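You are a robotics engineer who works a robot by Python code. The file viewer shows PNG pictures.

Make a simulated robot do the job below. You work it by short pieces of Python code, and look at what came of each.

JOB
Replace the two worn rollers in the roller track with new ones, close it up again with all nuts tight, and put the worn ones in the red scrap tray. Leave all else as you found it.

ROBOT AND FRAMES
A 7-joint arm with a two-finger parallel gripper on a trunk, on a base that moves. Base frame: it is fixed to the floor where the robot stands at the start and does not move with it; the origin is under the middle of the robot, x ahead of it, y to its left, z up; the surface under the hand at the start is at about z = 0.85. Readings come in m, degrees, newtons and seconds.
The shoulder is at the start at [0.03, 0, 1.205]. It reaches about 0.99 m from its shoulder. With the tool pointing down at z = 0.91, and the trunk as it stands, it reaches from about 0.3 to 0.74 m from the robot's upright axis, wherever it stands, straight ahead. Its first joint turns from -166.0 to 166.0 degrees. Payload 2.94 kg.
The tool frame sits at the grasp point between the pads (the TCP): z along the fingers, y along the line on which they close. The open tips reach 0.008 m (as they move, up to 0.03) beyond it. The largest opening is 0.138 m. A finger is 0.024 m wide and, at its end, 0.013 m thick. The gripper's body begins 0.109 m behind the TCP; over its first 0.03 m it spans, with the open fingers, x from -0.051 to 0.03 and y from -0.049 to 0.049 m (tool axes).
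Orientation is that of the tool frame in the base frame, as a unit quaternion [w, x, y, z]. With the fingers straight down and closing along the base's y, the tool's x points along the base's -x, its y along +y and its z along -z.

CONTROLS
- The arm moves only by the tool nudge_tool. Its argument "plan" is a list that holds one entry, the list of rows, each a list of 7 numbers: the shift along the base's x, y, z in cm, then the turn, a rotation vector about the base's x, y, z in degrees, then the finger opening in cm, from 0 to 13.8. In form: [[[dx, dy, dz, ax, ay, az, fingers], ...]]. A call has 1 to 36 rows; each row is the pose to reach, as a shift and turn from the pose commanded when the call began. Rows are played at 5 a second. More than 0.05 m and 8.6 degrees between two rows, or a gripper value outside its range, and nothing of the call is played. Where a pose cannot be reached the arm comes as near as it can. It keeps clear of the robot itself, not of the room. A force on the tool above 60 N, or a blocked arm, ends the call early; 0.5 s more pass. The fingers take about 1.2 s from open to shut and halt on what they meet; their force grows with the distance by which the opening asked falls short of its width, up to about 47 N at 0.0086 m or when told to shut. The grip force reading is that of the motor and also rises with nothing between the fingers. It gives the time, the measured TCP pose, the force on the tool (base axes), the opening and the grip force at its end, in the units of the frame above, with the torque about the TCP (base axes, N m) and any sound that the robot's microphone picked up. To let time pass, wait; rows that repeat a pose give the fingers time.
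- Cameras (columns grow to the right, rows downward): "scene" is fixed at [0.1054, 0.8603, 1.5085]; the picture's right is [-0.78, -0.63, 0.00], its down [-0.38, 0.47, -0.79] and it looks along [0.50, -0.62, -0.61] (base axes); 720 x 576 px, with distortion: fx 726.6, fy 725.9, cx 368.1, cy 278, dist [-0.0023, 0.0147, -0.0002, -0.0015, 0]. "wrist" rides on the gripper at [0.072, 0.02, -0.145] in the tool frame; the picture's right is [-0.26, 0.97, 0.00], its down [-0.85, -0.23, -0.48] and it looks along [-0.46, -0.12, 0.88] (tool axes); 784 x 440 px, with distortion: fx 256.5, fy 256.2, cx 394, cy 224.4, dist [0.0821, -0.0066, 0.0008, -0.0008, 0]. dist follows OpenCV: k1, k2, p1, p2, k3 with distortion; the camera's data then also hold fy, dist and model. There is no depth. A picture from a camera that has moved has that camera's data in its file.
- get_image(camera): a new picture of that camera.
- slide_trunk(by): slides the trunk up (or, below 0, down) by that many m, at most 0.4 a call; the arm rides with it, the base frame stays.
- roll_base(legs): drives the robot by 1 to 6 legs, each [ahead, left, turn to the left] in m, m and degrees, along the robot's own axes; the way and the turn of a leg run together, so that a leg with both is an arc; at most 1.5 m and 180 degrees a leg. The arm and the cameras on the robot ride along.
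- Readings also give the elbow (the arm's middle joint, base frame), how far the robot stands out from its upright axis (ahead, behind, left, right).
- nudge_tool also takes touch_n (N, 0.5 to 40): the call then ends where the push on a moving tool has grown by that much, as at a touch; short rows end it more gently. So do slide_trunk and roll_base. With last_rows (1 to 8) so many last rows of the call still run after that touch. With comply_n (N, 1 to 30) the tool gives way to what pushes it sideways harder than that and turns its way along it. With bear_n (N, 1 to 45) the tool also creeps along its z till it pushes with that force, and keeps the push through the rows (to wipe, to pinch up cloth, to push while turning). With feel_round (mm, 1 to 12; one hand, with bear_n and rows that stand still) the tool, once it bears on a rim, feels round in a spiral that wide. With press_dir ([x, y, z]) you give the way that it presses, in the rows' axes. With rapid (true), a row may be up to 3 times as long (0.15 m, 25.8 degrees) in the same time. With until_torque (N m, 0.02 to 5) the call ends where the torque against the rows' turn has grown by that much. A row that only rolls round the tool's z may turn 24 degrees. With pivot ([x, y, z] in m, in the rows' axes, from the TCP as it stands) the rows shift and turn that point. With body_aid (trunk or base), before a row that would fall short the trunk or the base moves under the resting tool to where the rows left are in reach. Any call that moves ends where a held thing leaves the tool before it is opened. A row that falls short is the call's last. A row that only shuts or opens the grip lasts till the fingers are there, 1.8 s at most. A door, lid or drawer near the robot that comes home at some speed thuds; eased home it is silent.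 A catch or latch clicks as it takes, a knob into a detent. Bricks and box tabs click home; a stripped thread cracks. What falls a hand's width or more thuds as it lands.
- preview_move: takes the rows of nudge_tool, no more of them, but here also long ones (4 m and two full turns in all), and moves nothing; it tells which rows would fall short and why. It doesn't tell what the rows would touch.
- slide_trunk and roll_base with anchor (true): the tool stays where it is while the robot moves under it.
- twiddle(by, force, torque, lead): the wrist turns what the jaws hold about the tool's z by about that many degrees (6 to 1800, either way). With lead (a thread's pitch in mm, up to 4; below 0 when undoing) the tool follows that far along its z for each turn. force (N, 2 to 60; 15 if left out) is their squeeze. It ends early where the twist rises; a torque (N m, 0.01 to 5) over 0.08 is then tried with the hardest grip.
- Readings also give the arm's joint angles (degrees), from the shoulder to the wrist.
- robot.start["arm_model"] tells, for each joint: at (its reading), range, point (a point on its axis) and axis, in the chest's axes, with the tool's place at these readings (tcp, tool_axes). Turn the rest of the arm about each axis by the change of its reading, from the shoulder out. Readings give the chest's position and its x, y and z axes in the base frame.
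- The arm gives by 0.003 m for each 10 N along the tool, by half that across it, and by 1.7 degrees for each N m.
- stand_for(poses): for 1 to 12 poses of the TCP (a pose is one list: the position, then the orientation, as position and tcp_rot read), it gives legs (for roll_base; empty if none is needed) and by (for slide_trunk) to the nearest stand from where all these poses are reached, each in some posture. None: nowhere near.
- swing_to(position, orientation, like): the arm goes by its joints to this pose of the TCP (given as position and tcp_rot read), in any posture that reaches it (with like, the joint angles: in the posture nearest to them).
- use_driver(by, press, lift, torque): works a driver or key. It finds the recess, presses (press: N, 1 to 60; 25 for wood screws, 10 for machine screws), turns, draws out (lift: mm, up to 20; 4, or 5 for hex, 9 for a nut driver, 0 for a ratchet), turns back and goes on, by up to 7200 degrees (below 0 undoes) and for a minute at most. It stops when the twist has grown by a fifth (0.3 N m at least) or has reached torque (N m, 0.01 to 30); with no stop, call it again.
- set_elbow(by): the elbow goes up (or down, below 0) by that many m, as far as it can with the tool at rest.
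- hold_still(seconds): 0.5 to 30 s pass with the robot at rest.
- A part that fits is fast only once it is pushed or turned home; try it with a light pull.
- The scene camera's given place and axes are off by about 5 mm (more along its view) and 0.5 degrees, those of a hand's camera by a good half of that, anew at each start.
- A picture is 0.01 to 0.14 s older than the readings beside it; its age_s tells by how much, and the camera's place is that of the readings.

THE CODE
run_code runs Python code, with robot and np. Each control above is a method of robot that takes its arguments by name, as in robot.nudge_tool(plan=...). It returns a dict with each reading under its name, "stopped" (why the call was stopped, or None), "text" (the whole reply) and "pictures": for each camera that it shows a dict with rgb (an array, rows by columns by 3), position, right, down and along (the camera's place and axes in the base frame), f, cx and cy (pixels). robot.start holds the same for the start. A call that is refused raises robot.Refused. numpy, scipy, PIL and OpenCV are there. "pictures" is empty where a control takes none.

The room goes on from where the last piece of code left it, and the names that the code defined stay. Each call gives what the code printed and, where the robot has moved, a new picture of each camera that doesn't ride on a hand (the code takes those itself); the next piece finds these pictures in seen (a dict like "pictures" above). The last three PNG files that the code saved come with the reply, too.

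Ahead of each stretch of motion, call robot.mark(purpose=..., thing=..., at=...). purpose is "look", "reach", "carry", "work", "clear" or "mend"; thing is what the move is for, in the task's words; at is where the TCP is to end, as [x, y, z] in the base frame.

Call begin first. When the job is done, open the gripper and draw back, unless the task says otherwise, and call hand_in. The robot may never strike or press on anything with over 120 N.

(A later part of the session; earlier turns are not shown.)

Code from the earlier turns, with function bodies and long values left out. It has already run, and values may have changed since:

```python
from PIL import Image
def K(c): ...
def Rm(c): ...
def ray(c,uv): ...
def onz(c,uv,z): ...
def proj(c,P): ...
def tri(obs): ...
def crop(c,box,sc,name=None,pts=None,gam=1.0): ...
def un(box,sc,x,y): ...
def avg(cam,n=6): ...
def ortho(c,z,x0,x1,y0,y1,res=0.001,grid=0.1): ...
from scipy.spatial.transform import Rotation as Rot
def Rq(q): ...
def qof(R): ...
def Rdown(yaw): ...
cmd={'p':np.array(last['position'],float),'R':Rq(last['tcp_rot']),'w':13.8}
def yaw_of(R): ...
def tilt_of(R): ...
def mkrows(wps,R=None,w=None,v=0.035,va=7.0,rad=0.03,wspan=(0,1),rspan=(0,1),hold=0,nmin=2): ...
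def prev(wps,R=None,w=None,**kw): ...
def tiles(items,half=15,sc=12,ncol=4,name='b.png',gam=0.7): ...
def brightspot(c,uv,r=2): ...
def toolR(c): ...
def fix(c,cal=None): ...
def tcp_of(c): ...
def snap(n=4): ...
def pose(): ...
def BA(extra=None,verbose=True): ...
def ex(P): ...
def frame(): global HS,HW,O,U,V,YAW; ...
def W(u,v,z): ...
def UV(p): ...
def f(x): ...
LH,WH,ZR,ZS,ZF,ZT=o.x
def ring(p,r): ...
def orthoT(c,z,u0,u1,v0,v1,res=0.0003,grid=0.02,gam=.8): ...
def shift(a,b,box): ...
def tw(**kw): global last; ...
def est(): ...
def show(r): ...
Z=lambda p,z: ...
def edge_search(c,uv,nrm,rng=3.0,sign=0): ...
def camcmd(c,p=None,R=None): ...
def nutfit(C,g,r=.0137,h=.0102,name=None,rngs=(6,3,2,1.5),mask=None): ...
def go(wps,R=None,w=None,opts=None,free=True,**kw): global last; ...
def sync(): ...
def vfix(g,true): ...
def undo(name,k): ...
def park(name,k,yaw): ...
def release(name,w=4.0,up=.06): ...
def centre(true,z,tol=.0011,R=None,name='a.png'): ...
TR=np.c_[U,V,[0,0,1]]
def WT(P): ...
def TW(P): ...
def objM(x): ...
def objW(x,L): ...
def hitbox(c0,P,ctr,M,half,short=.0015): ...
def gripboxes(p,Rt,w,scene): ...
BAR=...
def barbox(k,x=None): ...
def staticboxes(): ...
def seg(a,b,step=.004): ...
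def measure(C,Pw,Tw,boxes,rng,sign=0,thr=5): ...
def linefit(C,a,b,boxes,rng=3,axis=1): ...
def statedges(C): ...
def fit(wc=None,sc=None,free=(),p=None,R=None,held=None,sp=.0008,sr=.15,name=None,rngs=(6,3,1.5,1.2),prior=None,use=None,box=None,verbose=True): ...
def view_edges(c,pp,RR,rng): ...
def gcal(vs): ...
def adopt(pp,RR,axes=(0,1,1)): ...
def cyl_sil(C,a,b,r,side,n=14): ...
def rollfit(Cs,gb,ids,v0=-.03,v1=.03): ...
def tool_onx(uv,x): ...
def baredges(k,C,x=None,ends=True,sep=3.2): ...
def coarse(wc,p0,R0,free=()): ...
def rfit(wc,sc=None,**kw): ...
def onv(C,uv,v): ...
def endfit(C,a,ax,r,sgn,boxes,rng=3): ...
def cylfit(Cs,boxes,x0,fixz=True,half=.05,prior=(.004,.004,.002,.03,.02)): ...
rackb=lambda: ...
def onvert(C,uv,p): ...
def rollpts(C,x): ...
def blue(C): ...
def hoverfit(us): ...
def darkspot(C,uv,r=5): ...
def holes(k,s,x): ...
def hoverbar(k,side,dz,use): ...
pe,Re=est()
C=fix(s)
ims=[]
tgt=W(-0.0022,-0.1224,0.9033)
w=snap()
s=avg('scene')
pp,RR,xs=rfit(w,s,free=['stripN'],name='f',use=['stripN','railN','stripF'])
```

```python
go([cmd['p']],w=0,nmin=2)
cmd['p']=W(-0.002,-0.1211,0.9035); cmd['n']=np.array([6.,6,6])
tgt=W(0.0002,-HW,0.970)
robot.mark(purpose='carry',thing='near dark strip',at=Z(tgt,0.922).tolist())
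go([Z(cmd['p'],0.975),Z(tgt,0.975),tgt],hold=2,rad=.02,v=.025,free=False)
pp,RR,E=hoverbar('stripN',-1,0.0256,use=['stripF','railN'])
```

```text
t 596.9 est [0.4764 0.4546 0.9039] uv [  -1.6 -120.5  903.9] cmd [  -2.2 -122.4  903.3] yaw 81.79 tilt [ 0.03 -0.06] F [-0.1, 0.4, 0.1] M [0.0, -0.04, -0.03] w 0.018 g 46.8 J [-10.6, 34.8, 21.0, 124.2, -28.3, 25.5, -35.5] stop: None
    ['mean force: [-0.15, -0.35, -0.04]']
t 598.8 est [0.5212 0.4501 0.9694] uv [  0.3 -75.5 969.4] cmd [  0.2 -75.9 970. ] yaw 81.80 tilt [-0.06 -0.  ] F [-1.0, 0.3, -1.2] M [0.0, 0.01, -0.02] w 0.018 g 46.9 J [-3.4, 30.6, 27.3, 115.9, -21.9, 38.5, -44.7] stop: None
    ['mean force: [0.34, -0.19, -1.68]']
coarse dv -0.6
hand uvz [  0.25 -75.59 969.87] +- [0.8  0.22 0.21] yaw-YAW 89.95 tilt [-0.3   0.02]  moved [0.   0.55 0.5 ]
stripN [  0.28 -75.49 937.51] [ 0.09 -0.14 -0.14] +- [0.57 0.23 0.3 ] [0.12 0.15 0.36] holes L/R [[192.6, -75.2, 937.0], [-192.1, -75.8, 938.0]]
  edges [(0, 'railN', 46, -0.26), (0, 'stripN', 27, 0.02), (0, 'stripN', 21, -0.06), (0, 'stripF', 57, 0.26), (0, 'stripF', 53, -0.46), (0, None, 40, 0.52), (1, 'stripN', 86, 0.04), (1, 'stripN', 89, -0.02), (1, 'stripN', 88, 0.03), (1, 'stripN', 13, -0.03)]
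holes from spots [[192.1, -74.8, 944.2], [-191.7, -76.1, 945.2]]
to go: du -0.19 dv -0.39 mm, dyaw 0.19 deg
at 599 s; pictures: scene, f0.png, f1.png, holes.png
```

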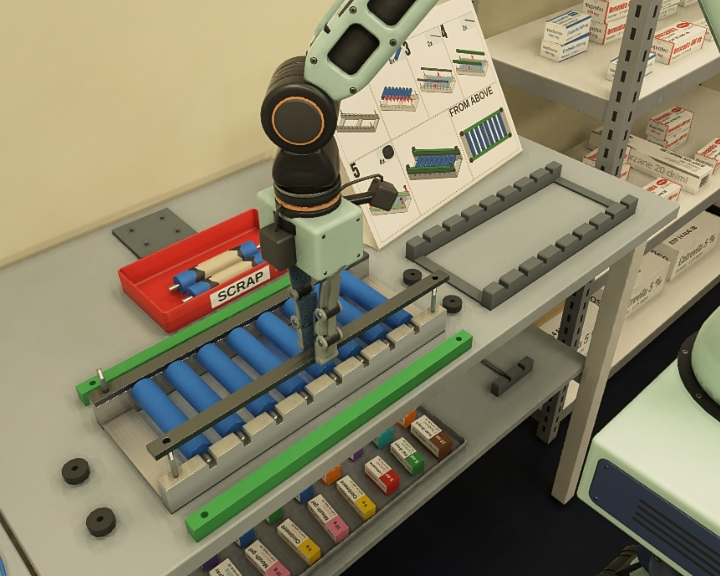

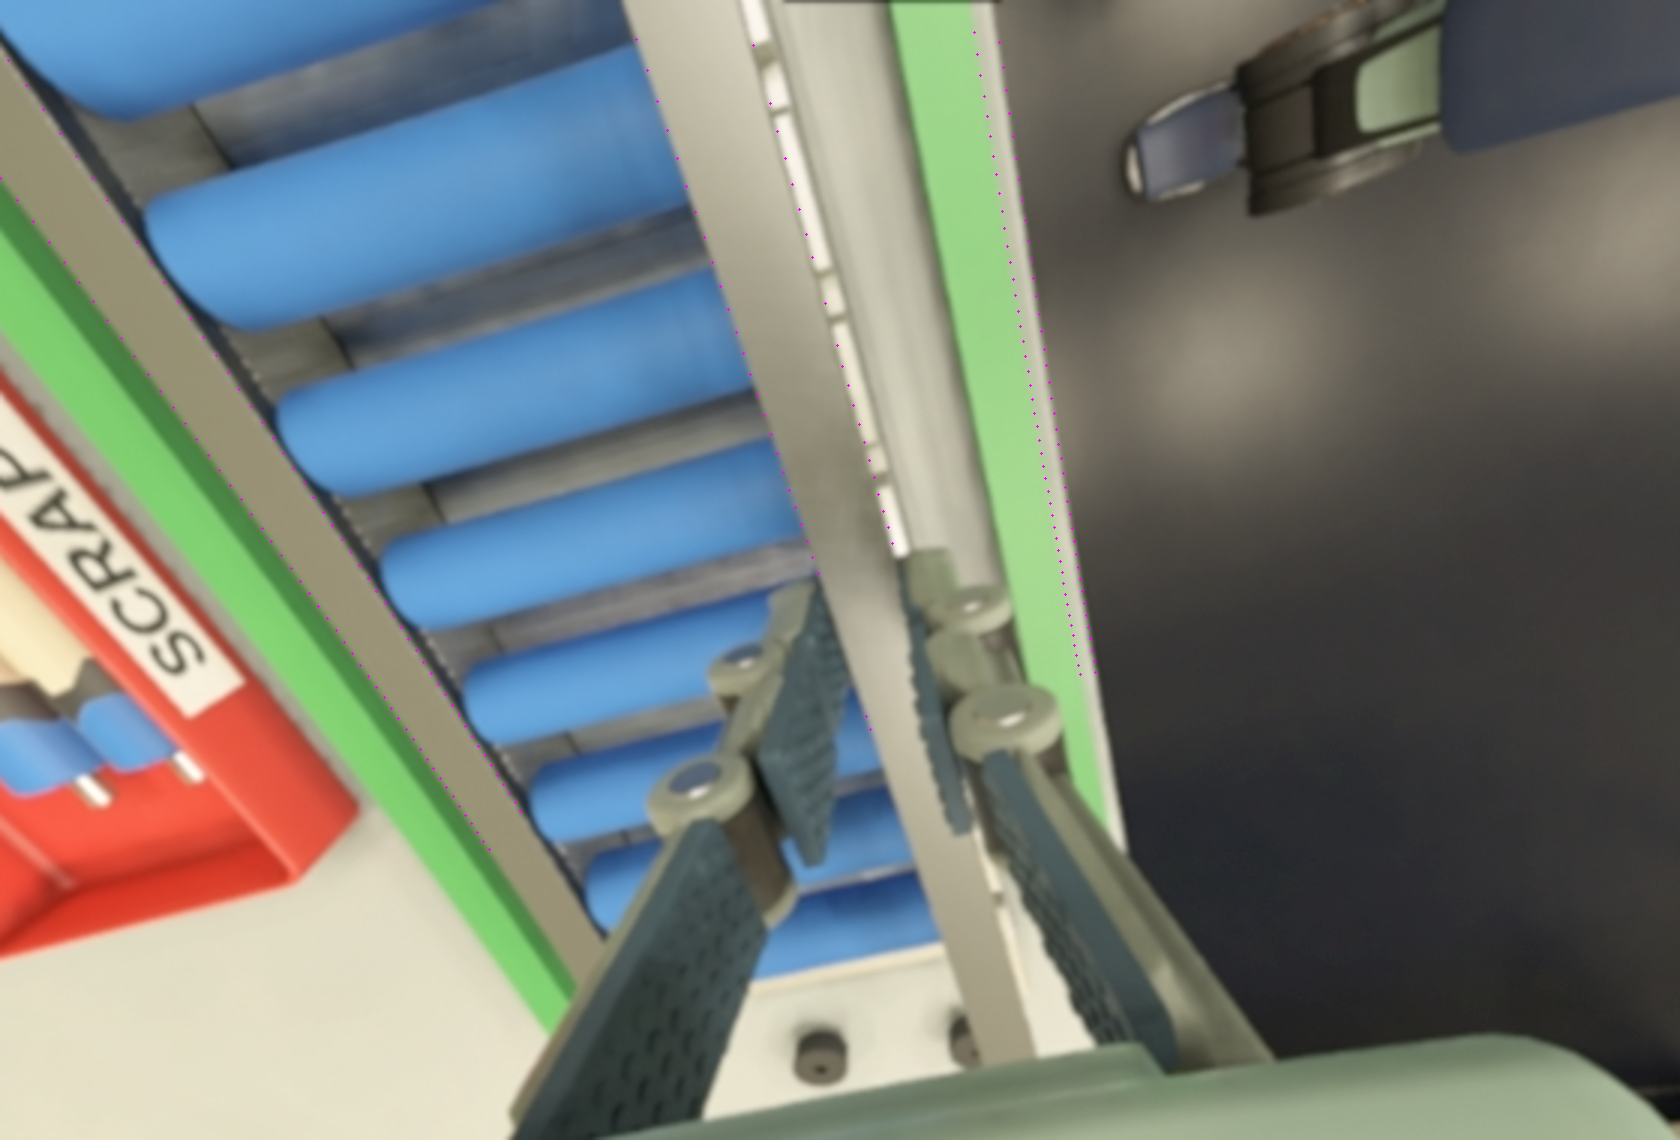

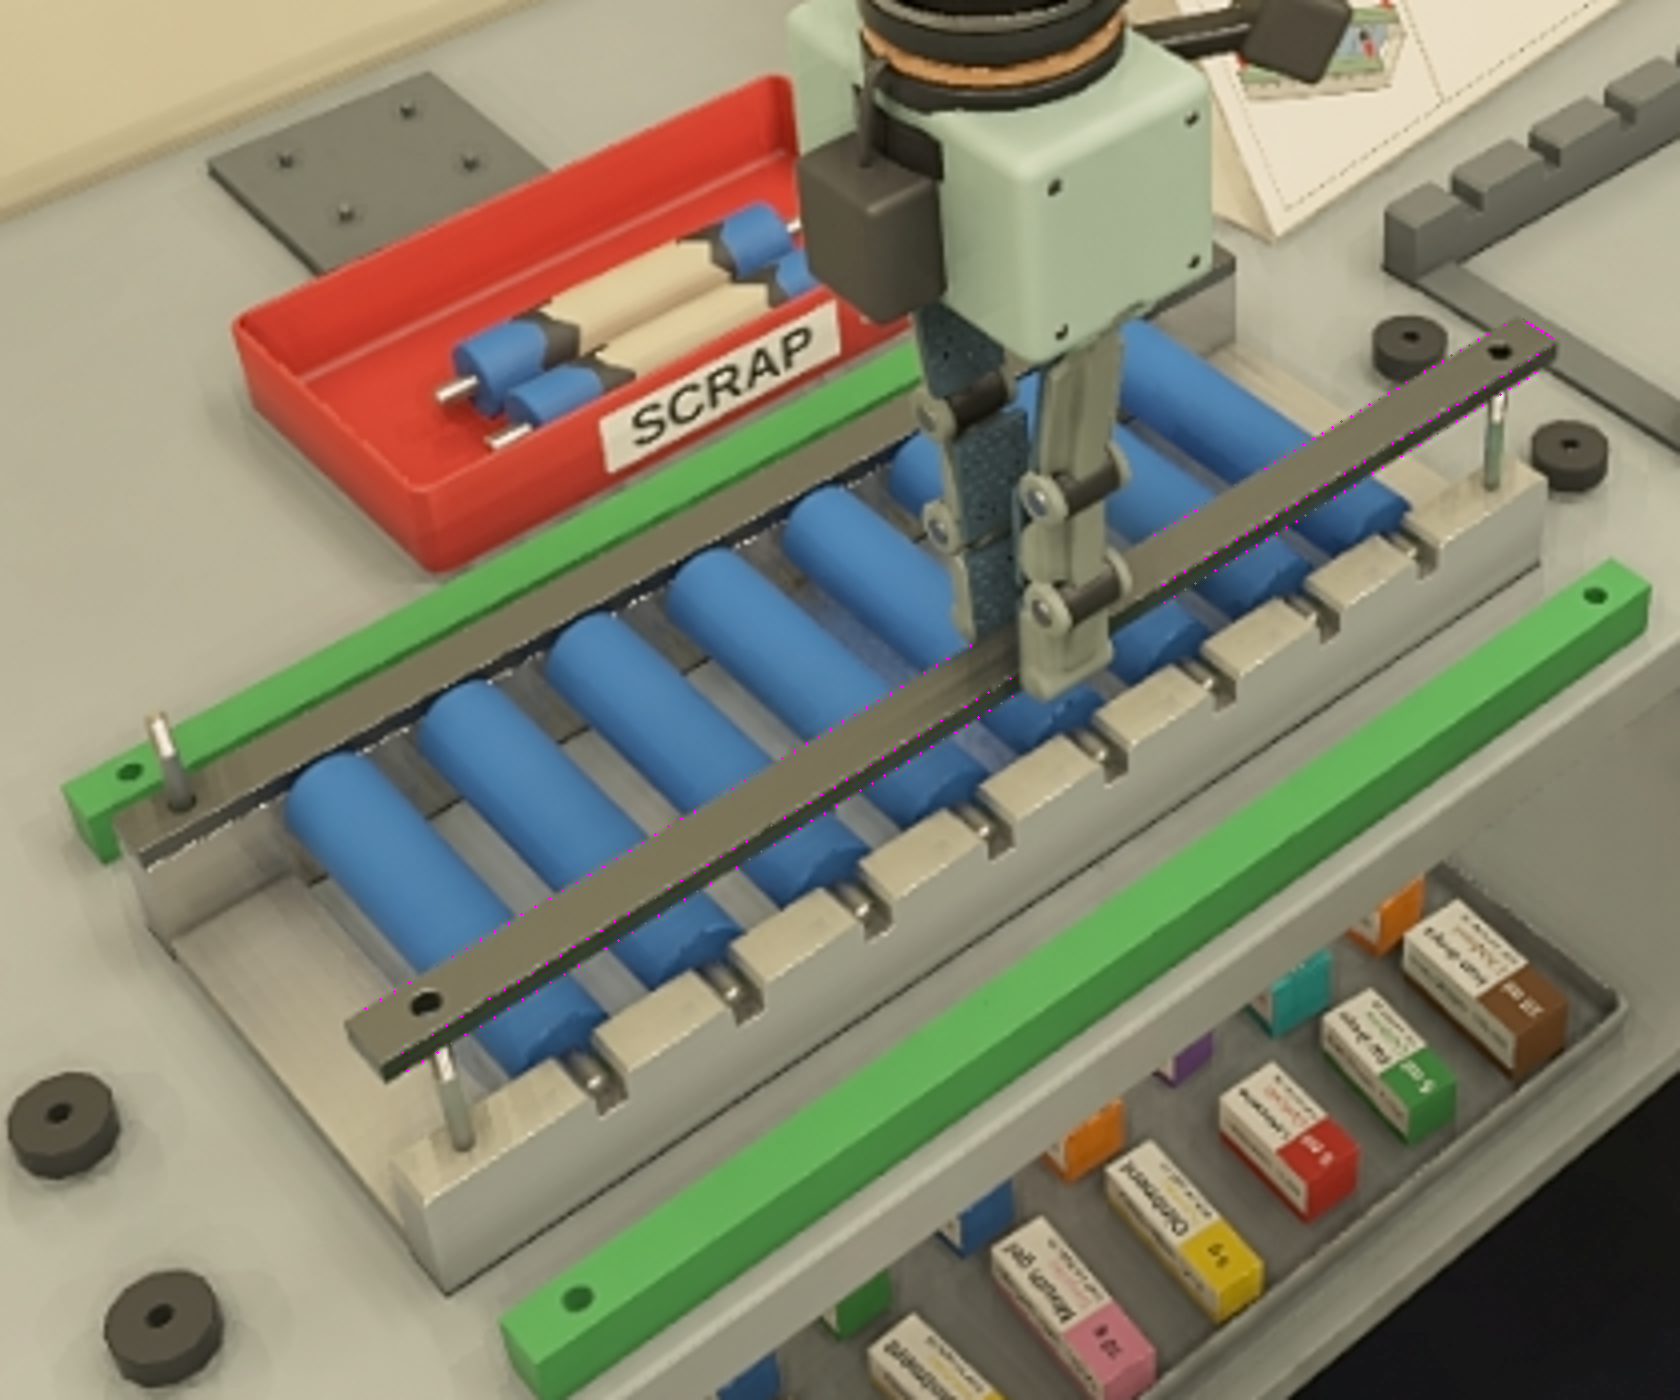

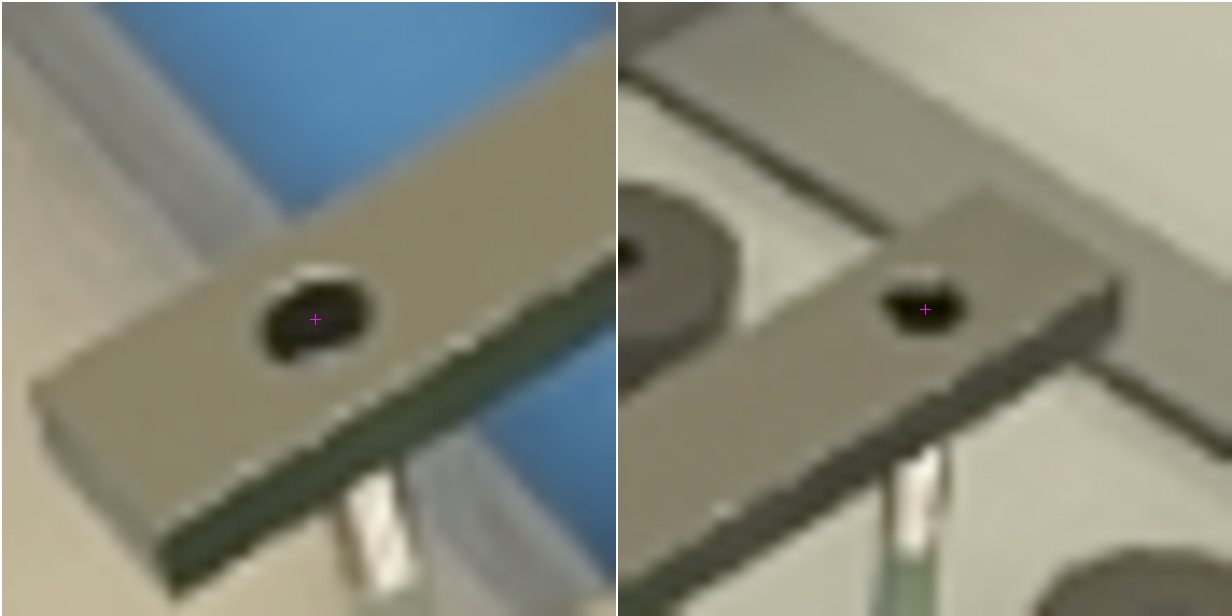

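```python
p=cmd['p']+TR@np.array([-0.0001,-0.0003,0])
Rn=Rot.from_euler('z',0.12,degrees=True)*cmd['R']
go([Z(p,0.9205)],Rn,v=.005,rspan=(0,.15),opts=dict(touch_n=6),free=False)
def ends(side,z=0.91,name='a.png'):
    s=avg('scene',8);C=fix(s); ims=[]
    for sg in (1,-1):
        P=W(sg*HS,side*HW,z); cu=proj(C,P)[0]; box=(int(cu[0])-28,int(cu[1])-26,int(cu[0])+28,int(cu[1])+34)
        ims.append(crop(C,box,12,gam=.7,pts=np.array([W(sg*HS,side*HW,zz) for zz in (0.889,0.8962,0.9184,0.933)])))
    Image.fromarray(np.hstack(ims)).save(name)
ends(-1)
```

```text
t 602.2 est [0.5212 0.4512 0.9234] uv [  1.3 -75.8 923.4] cmd [  0.1 -76.2 923.4] yaw 81.90 tilt [ 0.01 -0.02] F [0.2, 0.2, 0.7] M [-0.05, 0.01, 0.0] w 0.018 g 46.7 J [-6.7, 36.2, 23.4, 116.3, -25.9, 32.5, -41.4] stop: stopped in row 13: the force on the tool changed by as much as was asked; the commanded pose now lies on the row's line, as far along as the tool got
    ["stopped in row 13: the force on the tool changed by as much as was asked; the commanded pose now lies on the row's line, as far along as the tool got"]
at 602 s; pictures: scene, a.png
```

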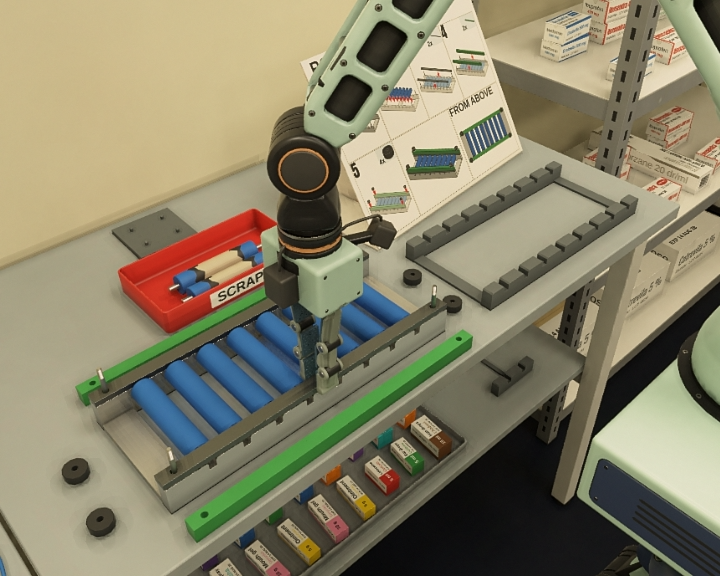

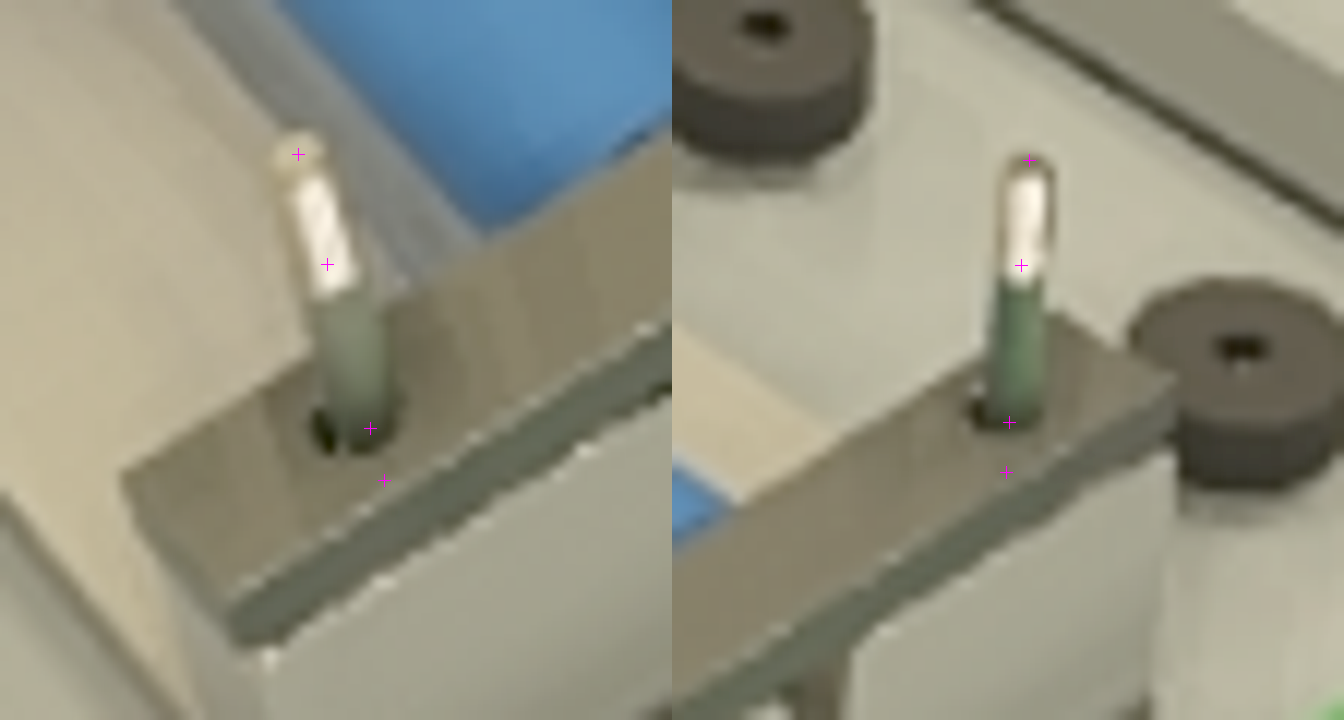

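```python
release('near dark strip',w=2.6,up=.015)
BAR['stripN']['x']=np.array([0.0008,-0.0758,ZF,0,0,0])
tgt=W(-0.001,-0.1228,0.910)
robot.mark(purpose='reach',thing='near green rail',at=Z(tgt,0.8905).tolist())
go([Z(cmd['p'],0.942),Z(tgt,0.942),tgt],Rdown(YAW+90),hold=1,rad=.012,v=.02,free=False)
w=snap(); s=avg('scene')
pp,RR,xs=rfit(w,s,free=['railN'],name='f',use=['stripN','railN','stripF'],prior=[.002,.002,.0003,.01,.001,.003])
```

```text
t 603.0 est [0.5205 0.4501 0.9227] uv [  0.2 -76.3 922.7] cmd [  0.1 -76.2 923.4] yaw 81.98 tilt [-0.13 -0.1 ] F [-0.9, 1.2, 1.6] M [-0.01, -0.02, 0.03] w 0.0257 g 0.1 J [-6.7, 36.1, 23.5, 116.2, -25.9, 32.8, -41.5] stop: None
    ['mean force: [-0.66, 0.8, 1.7]']
t 604.7 est [0.475  0.4552 0.9094] uv [  -1.2 -122.1  909.4] cmd [  -1.  -122.8  910. ] yaw 81.88 tilt [-0.13 -0.05] F [0.5, 0.0, 0.1] M [0.02, 0.0, 0.02] w 0.0257 g 0.1 J [-10.4, 34.1, 21.5, 124.2, -27.6, 26.4, -36.0] stop: None
coarse dv -2.4
hand uvz [  -1.17 -122.75  909.14] +- [0.8  0.09 0.2 ] yaw-YAW 90.02 tilt [-0.45 -0.1 ]  moved [ 0.    1.72 -0.29]
railN [  -0.78 -122.99  849.23] [-0.04 -0.03  0.03] +- [0.1  0.11 0.19] [0.04 0.04 0.15] holes L/R [[191.5, -123.1, 849.1], [-193.1, -122.8, 849.3]]
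  edges [(0, 'railN', 39, -0.04), (0, 'railN', 27, -0.07), (0, 'stripN', 30, 0.11), (0, 'stripN', 32, -0.29), (0, 'stripF', 42, 0.16), (0, 'stripF', 43, -0.17), (0, None, 22, 0.14), (1, 'railN', 86, -0.06), (1, 'railN', 88, -0.04), (1, 'railN', 94, 0.33), (1, 'railN', 13, 0.03), (1, 'railN', 16, 0.03), (1, 'railN', 16, -0.05)]
at 605 s; pictures: scene, f0.png, f1.png
```

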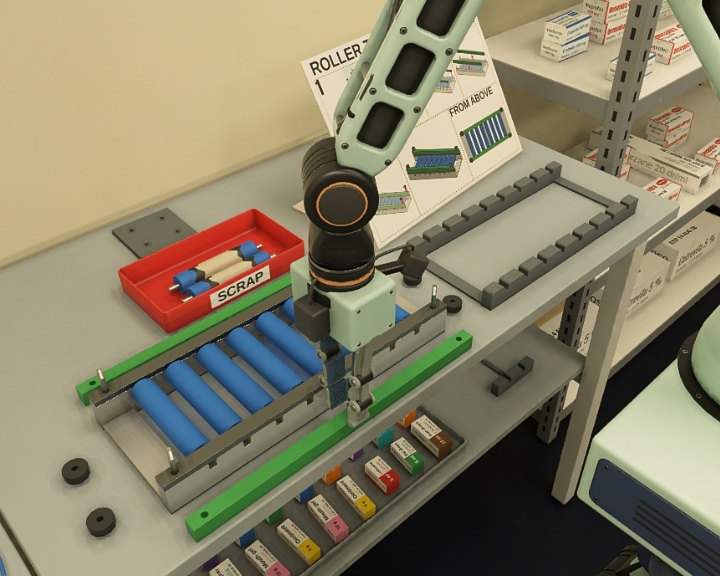

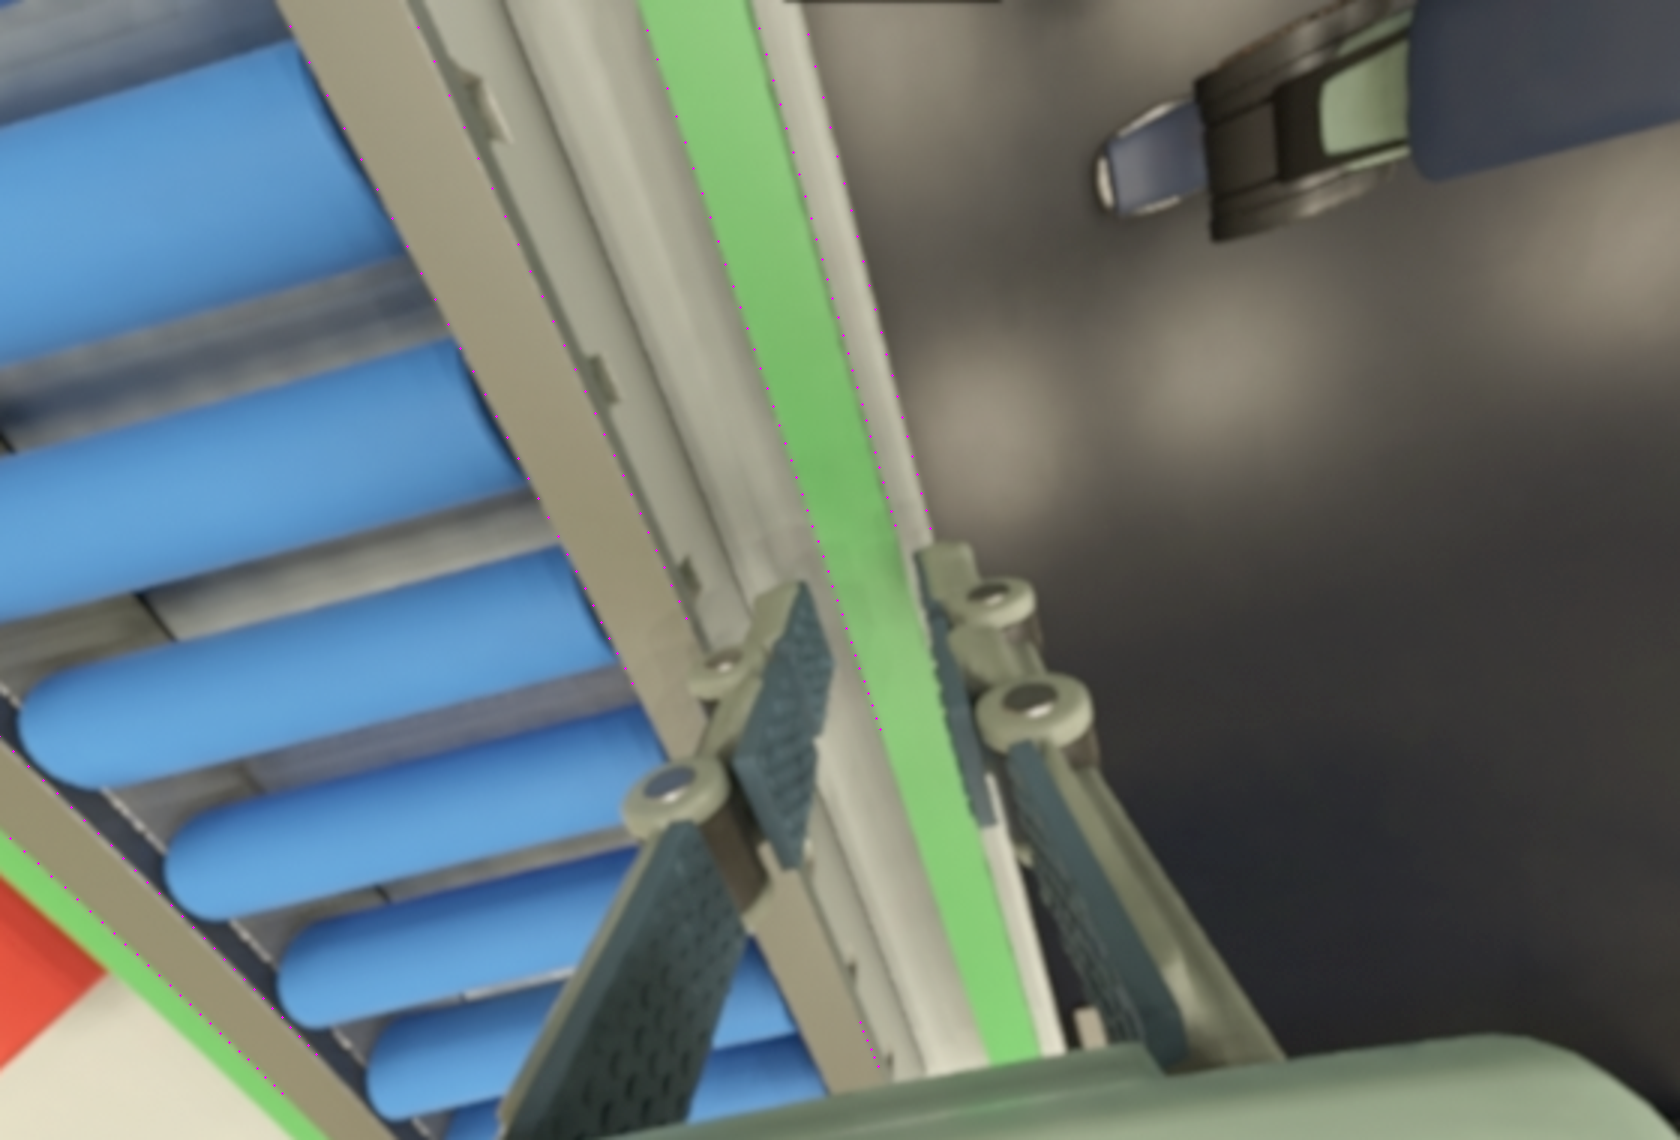

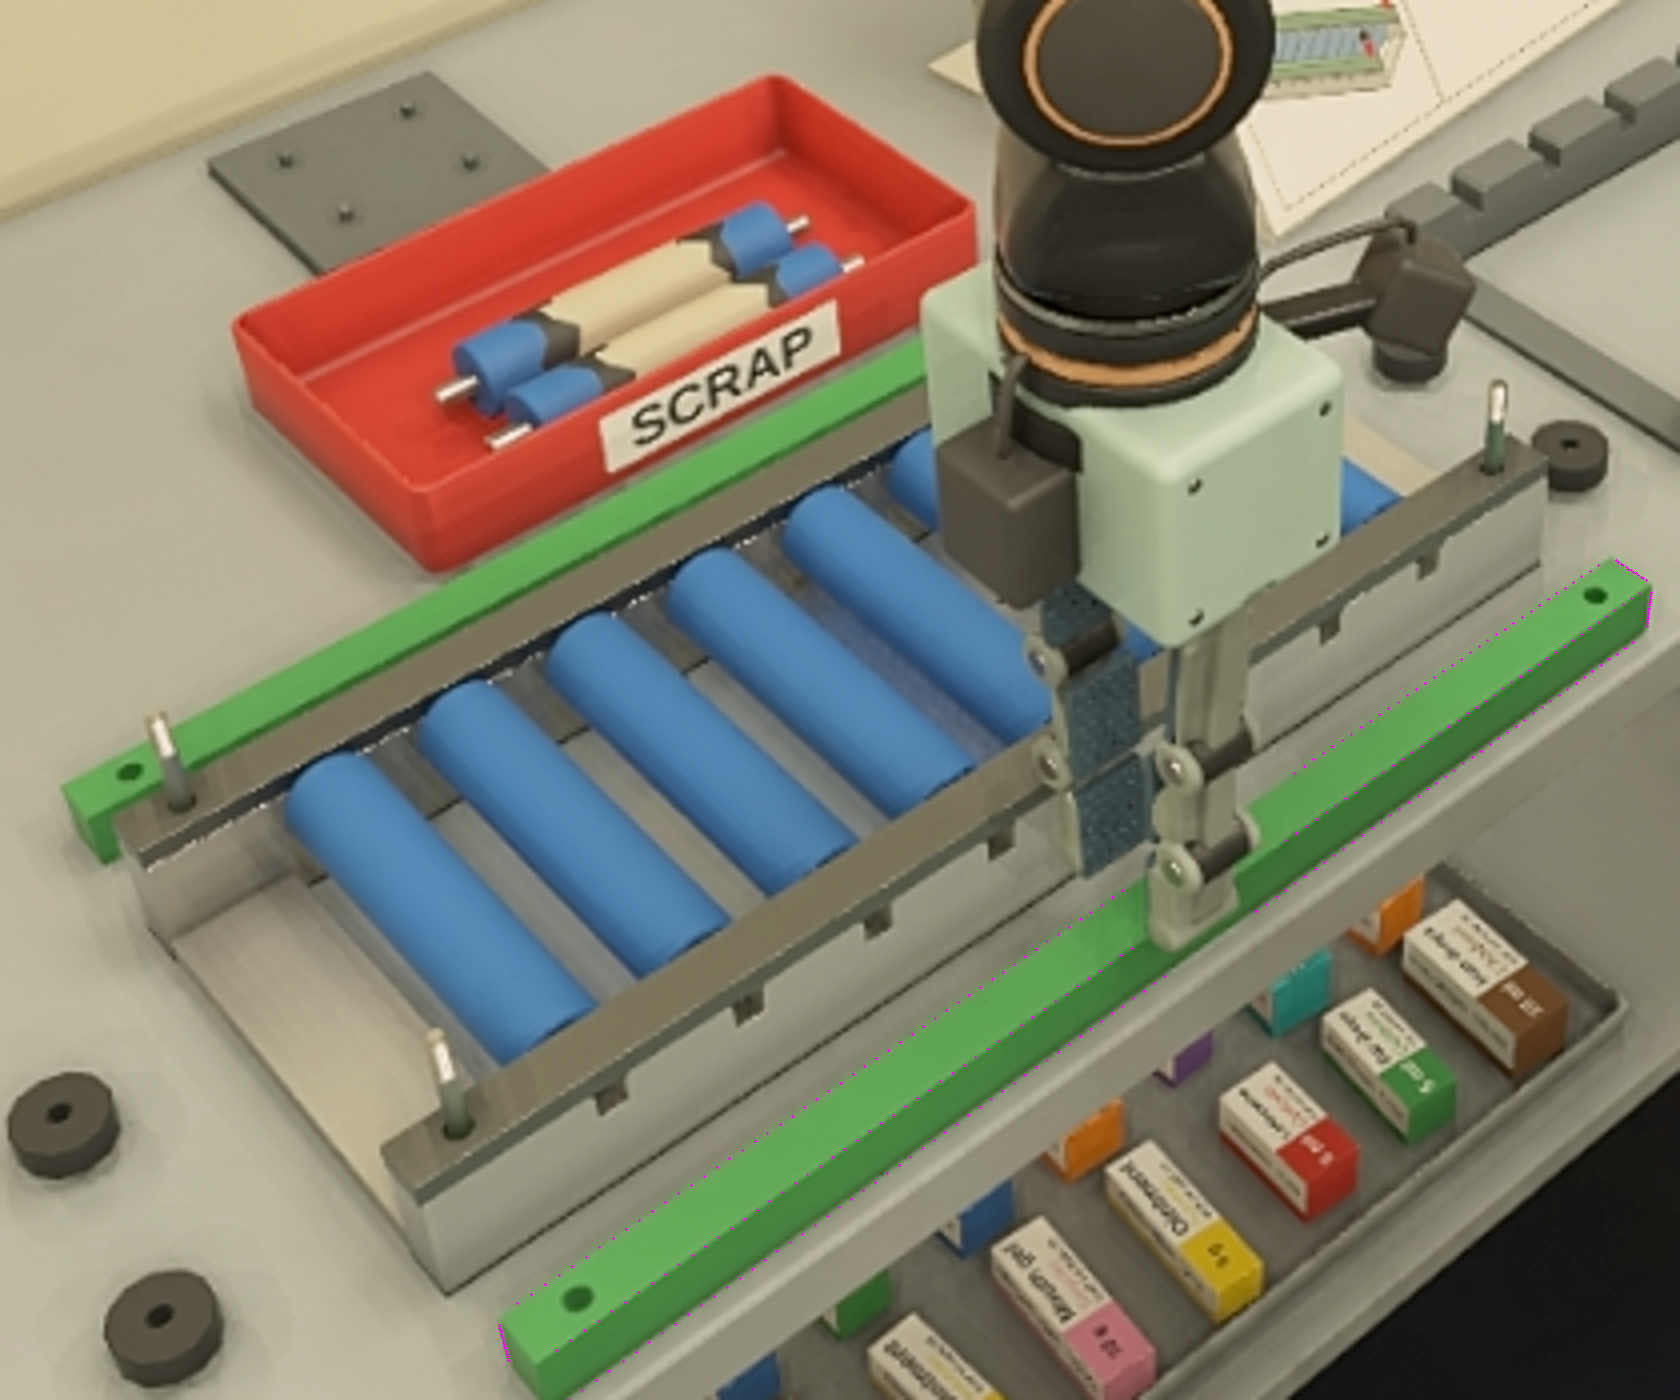

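```python
p=cmd['p']+TR@np.array([0,-0.0003,0])
r=go([Z(p,0.8912)],v=.008,opts=dict(touch_n=5),free=False)
if not r['stopped']:
    r=go([cmd['p']],w=0,nmin=2); zg=est()[0][2]
    tgt=W(-0.0003,-HW-0.0012,0.979)
    robot.mark(purpose='carry',thing='near green rail',at=Z(tgt,0.9385).tolist())
    go([Z(cmd['p'],0.984),Z(tgt,0.984),tgt],hold=2,rad=.02,v=.025,free=False)
    pp,RR,E=hoverbar('railN',-1,zg-0.871,use=['stripF','stripN'])
```

```text
t 606.0 est [0.4763 0.4558 0.8921] uv [  -0.4 -120.8  892.1] cmd [  -1.  -123.1  891.2] yaw 81.91 tilt [-0.18 -0.12] F [-0.6, -0.3, -0.1] M [-0.04, -0.03, 0.01] w 0.0257 g 0.0 J [-12.1, 36.7, 19.4, 123.8, -29.3, 24.1, -34.6] stop: None
t 607.2 est [0.4763 0.4558 0.8922] uv [  -0.4 -120.8  892.2] cmd [  -1.  -123.1  891.2] yaw 81.91 tilt [-0.15 -0.13] F [-0.2, 0.4, -0.4] M [0.02, -0.03, 0.0] w 0.0179 g 46.2 J [-12.2, 36.6, 19.3, 123.9, -29.3, 24.0, -34.5] stop: None
    ['mean force: [-0.14, -0.06, 0.14]']
t 609.3 est [0.5204 0.449  0.9775] uv [ -1.  -76.2 977.5] cmd [ -0.3 -77.1 979. ] yaw 81.93 tilt [-0.14 -0.19] F [-1.1, 0.7, -1.6] M [0.05, -0.03, -0.03] w 0.0179 g 47.0 J [-3.2, 29.6, 27.6, 115.8, -21.2, 39.6, -45.4] stop: None
    ['mean force: [0.0, -0.74, -1.75]']
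coarse dv -0.6
hand uvz [ -0.97 -76.52 978.21] +- [0.8  0.23 0.21] yaw-YAW 90.04 tilt [-0.41 -0.18]  moved [0.01 0.26 0.72]
railN [ -0.91 -76.33 935.56] [-0.   -0.05  0.12] +- [0.15 0.25 0.33] [0.06 0.07 0.26] holes L/R [[191.4, -76.3, 935.4], [-193.2, -76.3, 935.7]]
  edges [(0, 'railN', 24, 0.01), (0, 'railN', 25, -0.1), (0, 'stripF', 58, 0.31), (0, 'stripF', 55, -0.46), (0, None, 42, 0.08), (1, 'railN', 83, -0.05), (1, 'railN', 89, -0.1), (1, 'railN', 92, 0.41), (1, 'railN', 13, 0.03), (1, 'railN', 16, -0.06), (1, 'railN', 16, -0.01)]
holes from spots [[191.1, -76.5, 957.6], [-193.1, -76.5, 957.9]]
to go: du 1.03 dv 0.63 mm, dyaw -0.00 deg
at 609 s; pictures: scene, f0.png, f1.png, holes.png
```

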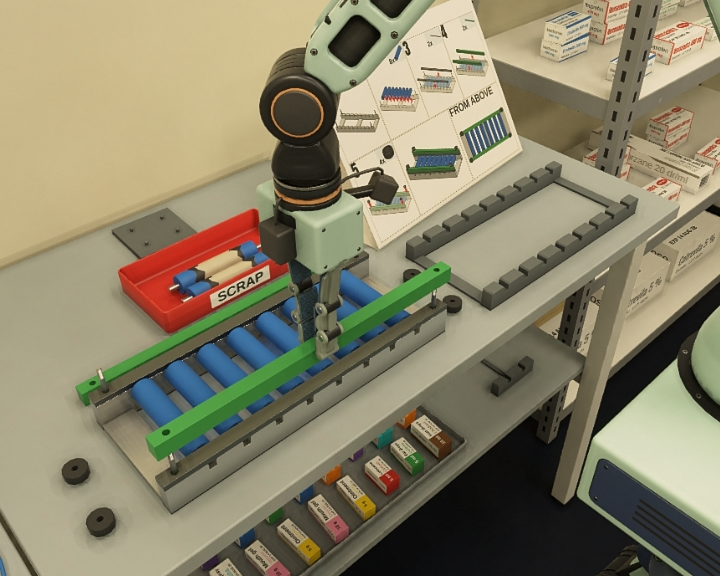

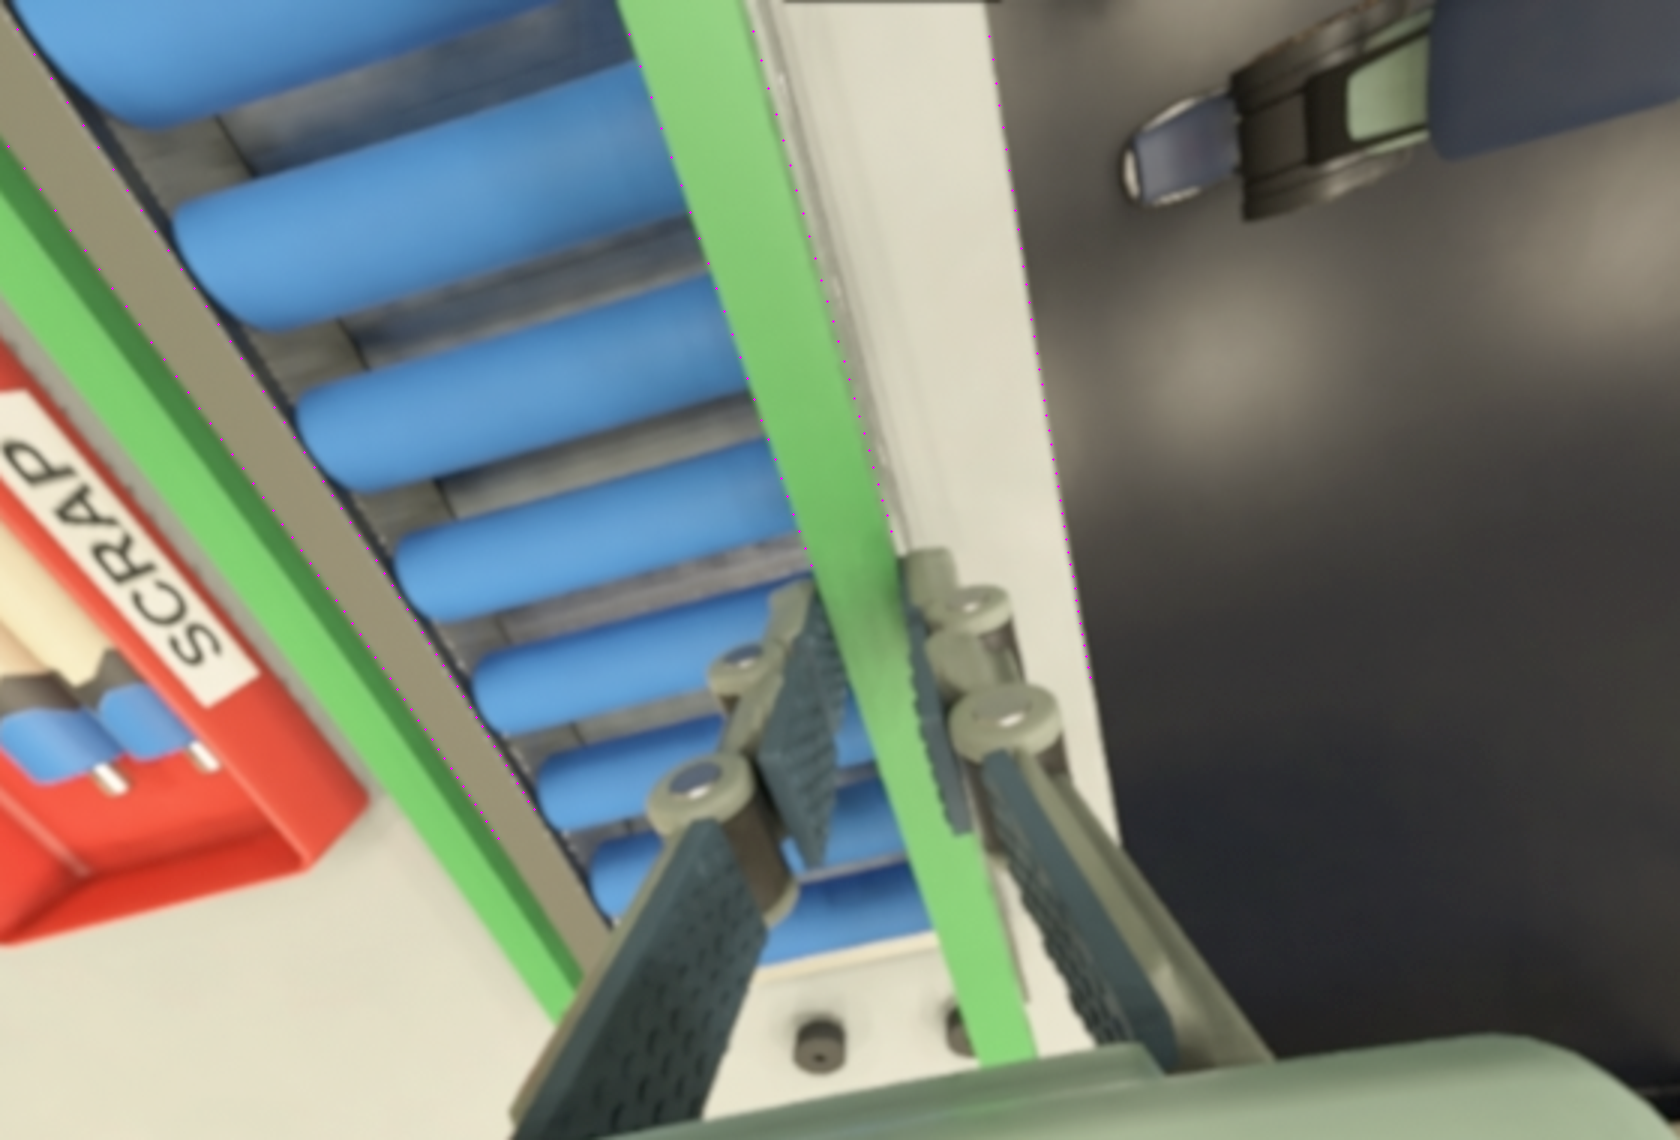

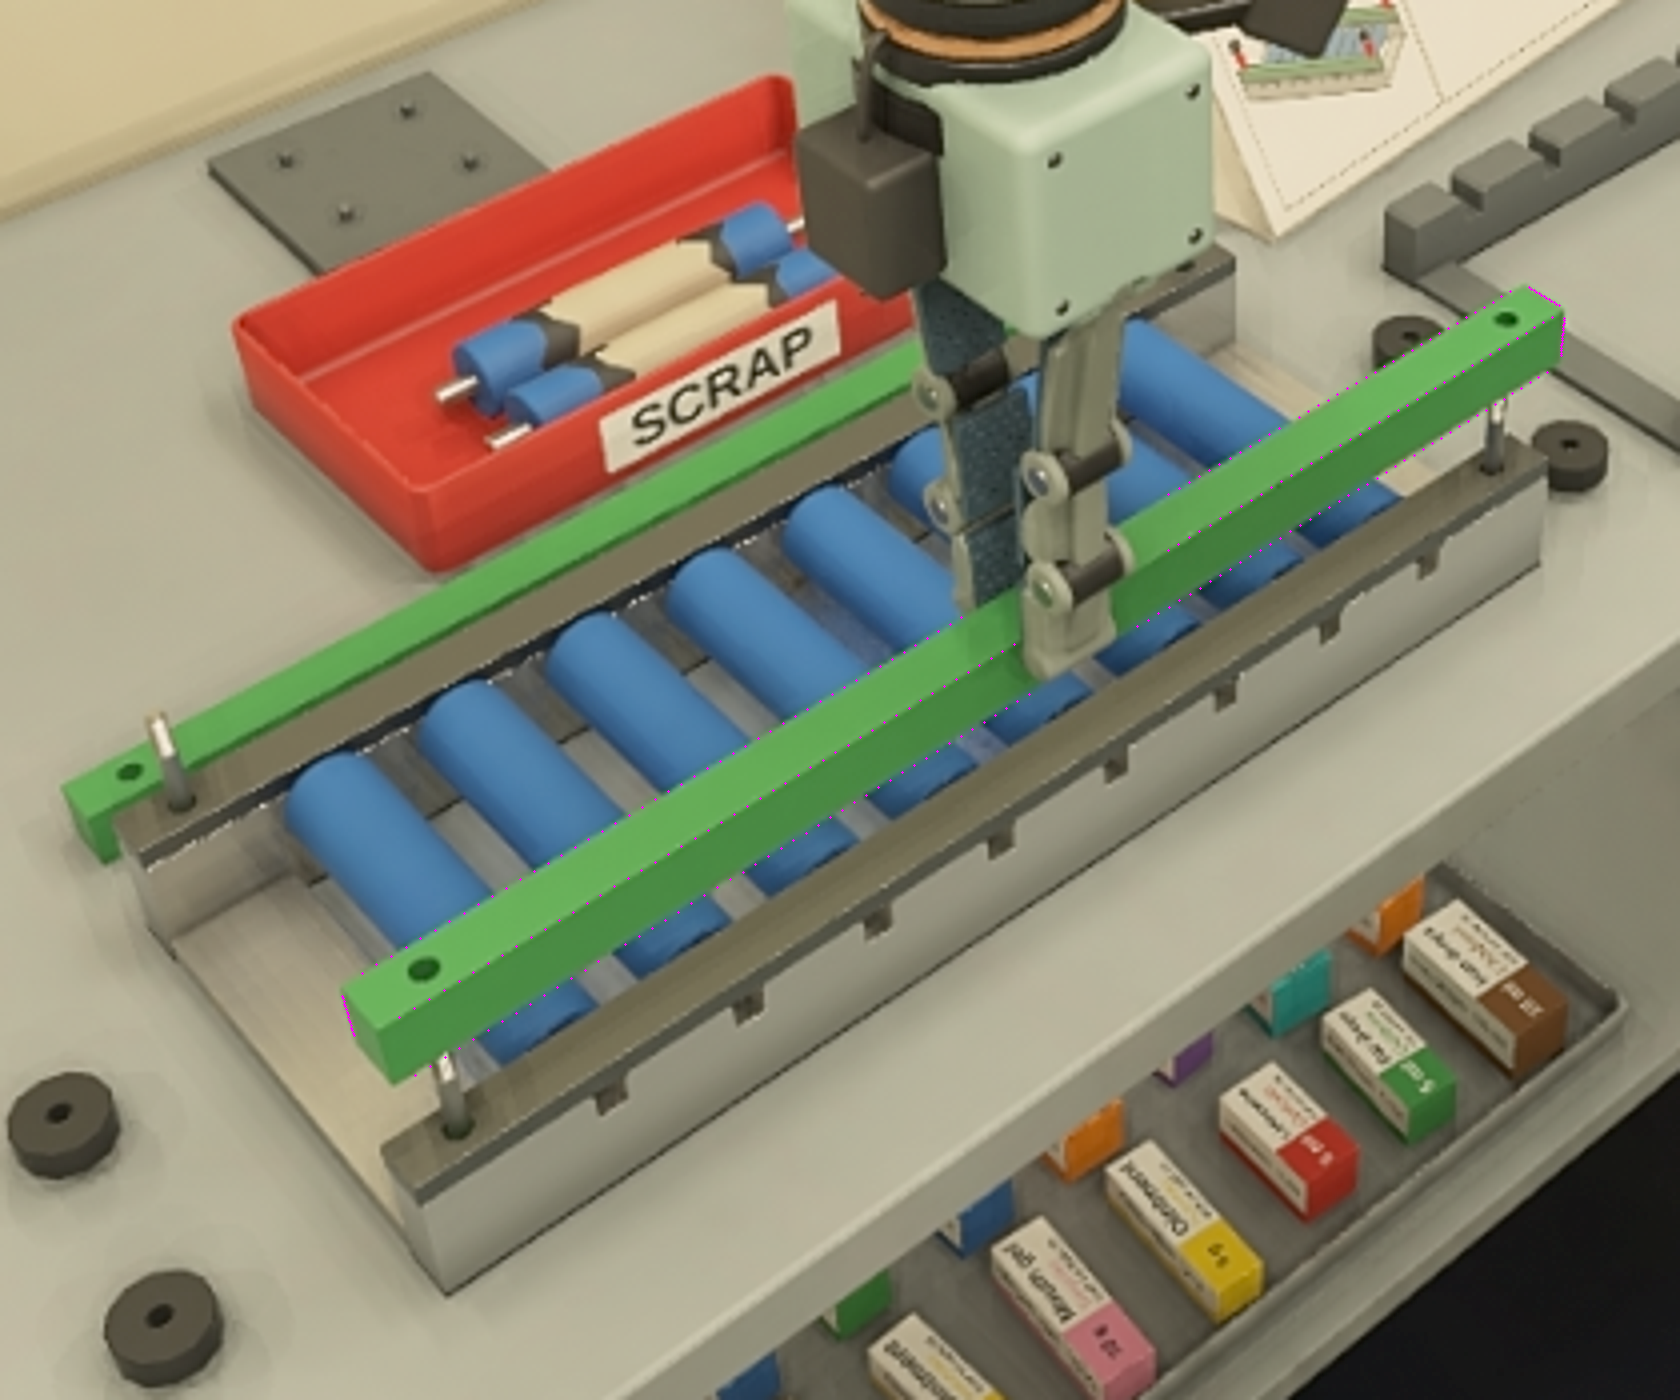

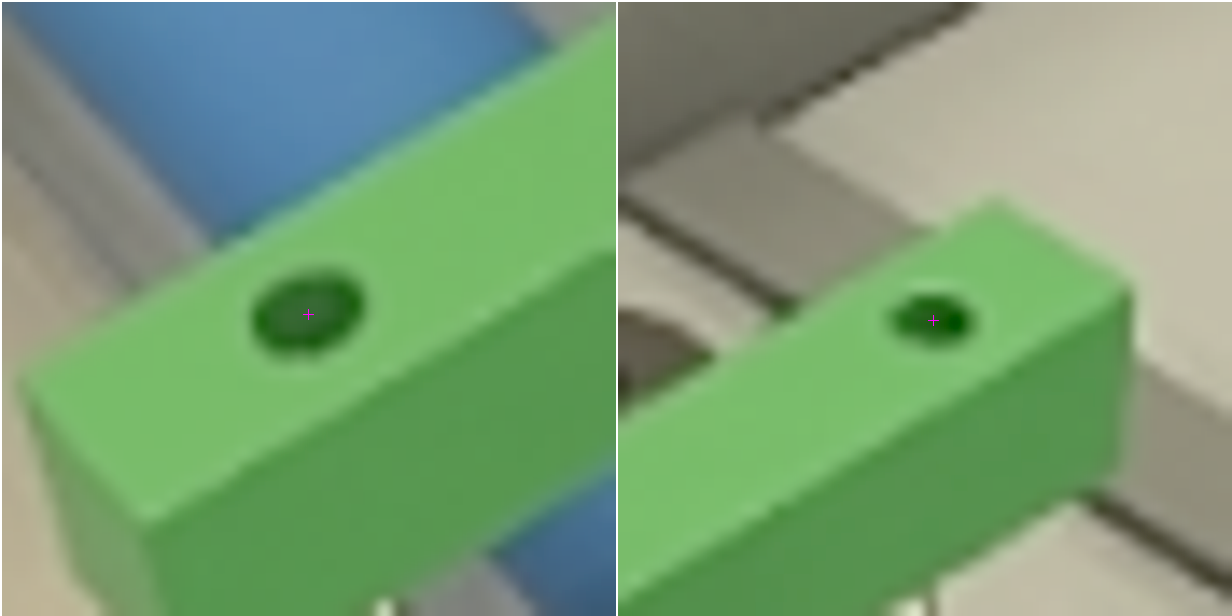

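```python
p=cmd['p']+TR@np.array([0.0007,0.0003,-0.001])
go([p,Z(p,0.937)],v=.005,rad=.0005,opts=dict(touch_n=6),free=False)
ends(-1,0.915)
```

```text
t 612.2 est [0.5215 0.4509 0.9381] uv [  1.1 -75.4 938.1] cmd [  1.1 -75.4 938.1] yaw 81.98 tilt [-0.21 -0.2 ] F [-0.9, -0.5, 0.2] M [0.37, -0.05, 0.13] w 0.0179 g 46.7 J [-5.9, 34.4, 24.6, 115.9, -24.4, 34.9, -42.6] stop: stopped in row 11: the force on the tool changed by as much as was asked; the commanded pose now lies on the row's line, as far along as the tool got
    ["stopped in row 11: the force on the tool changed by as much as was asked; the commanded pose now lies on the row's line, as far along as the tool got"]
at 612 s; pictures: scene, a.png
```

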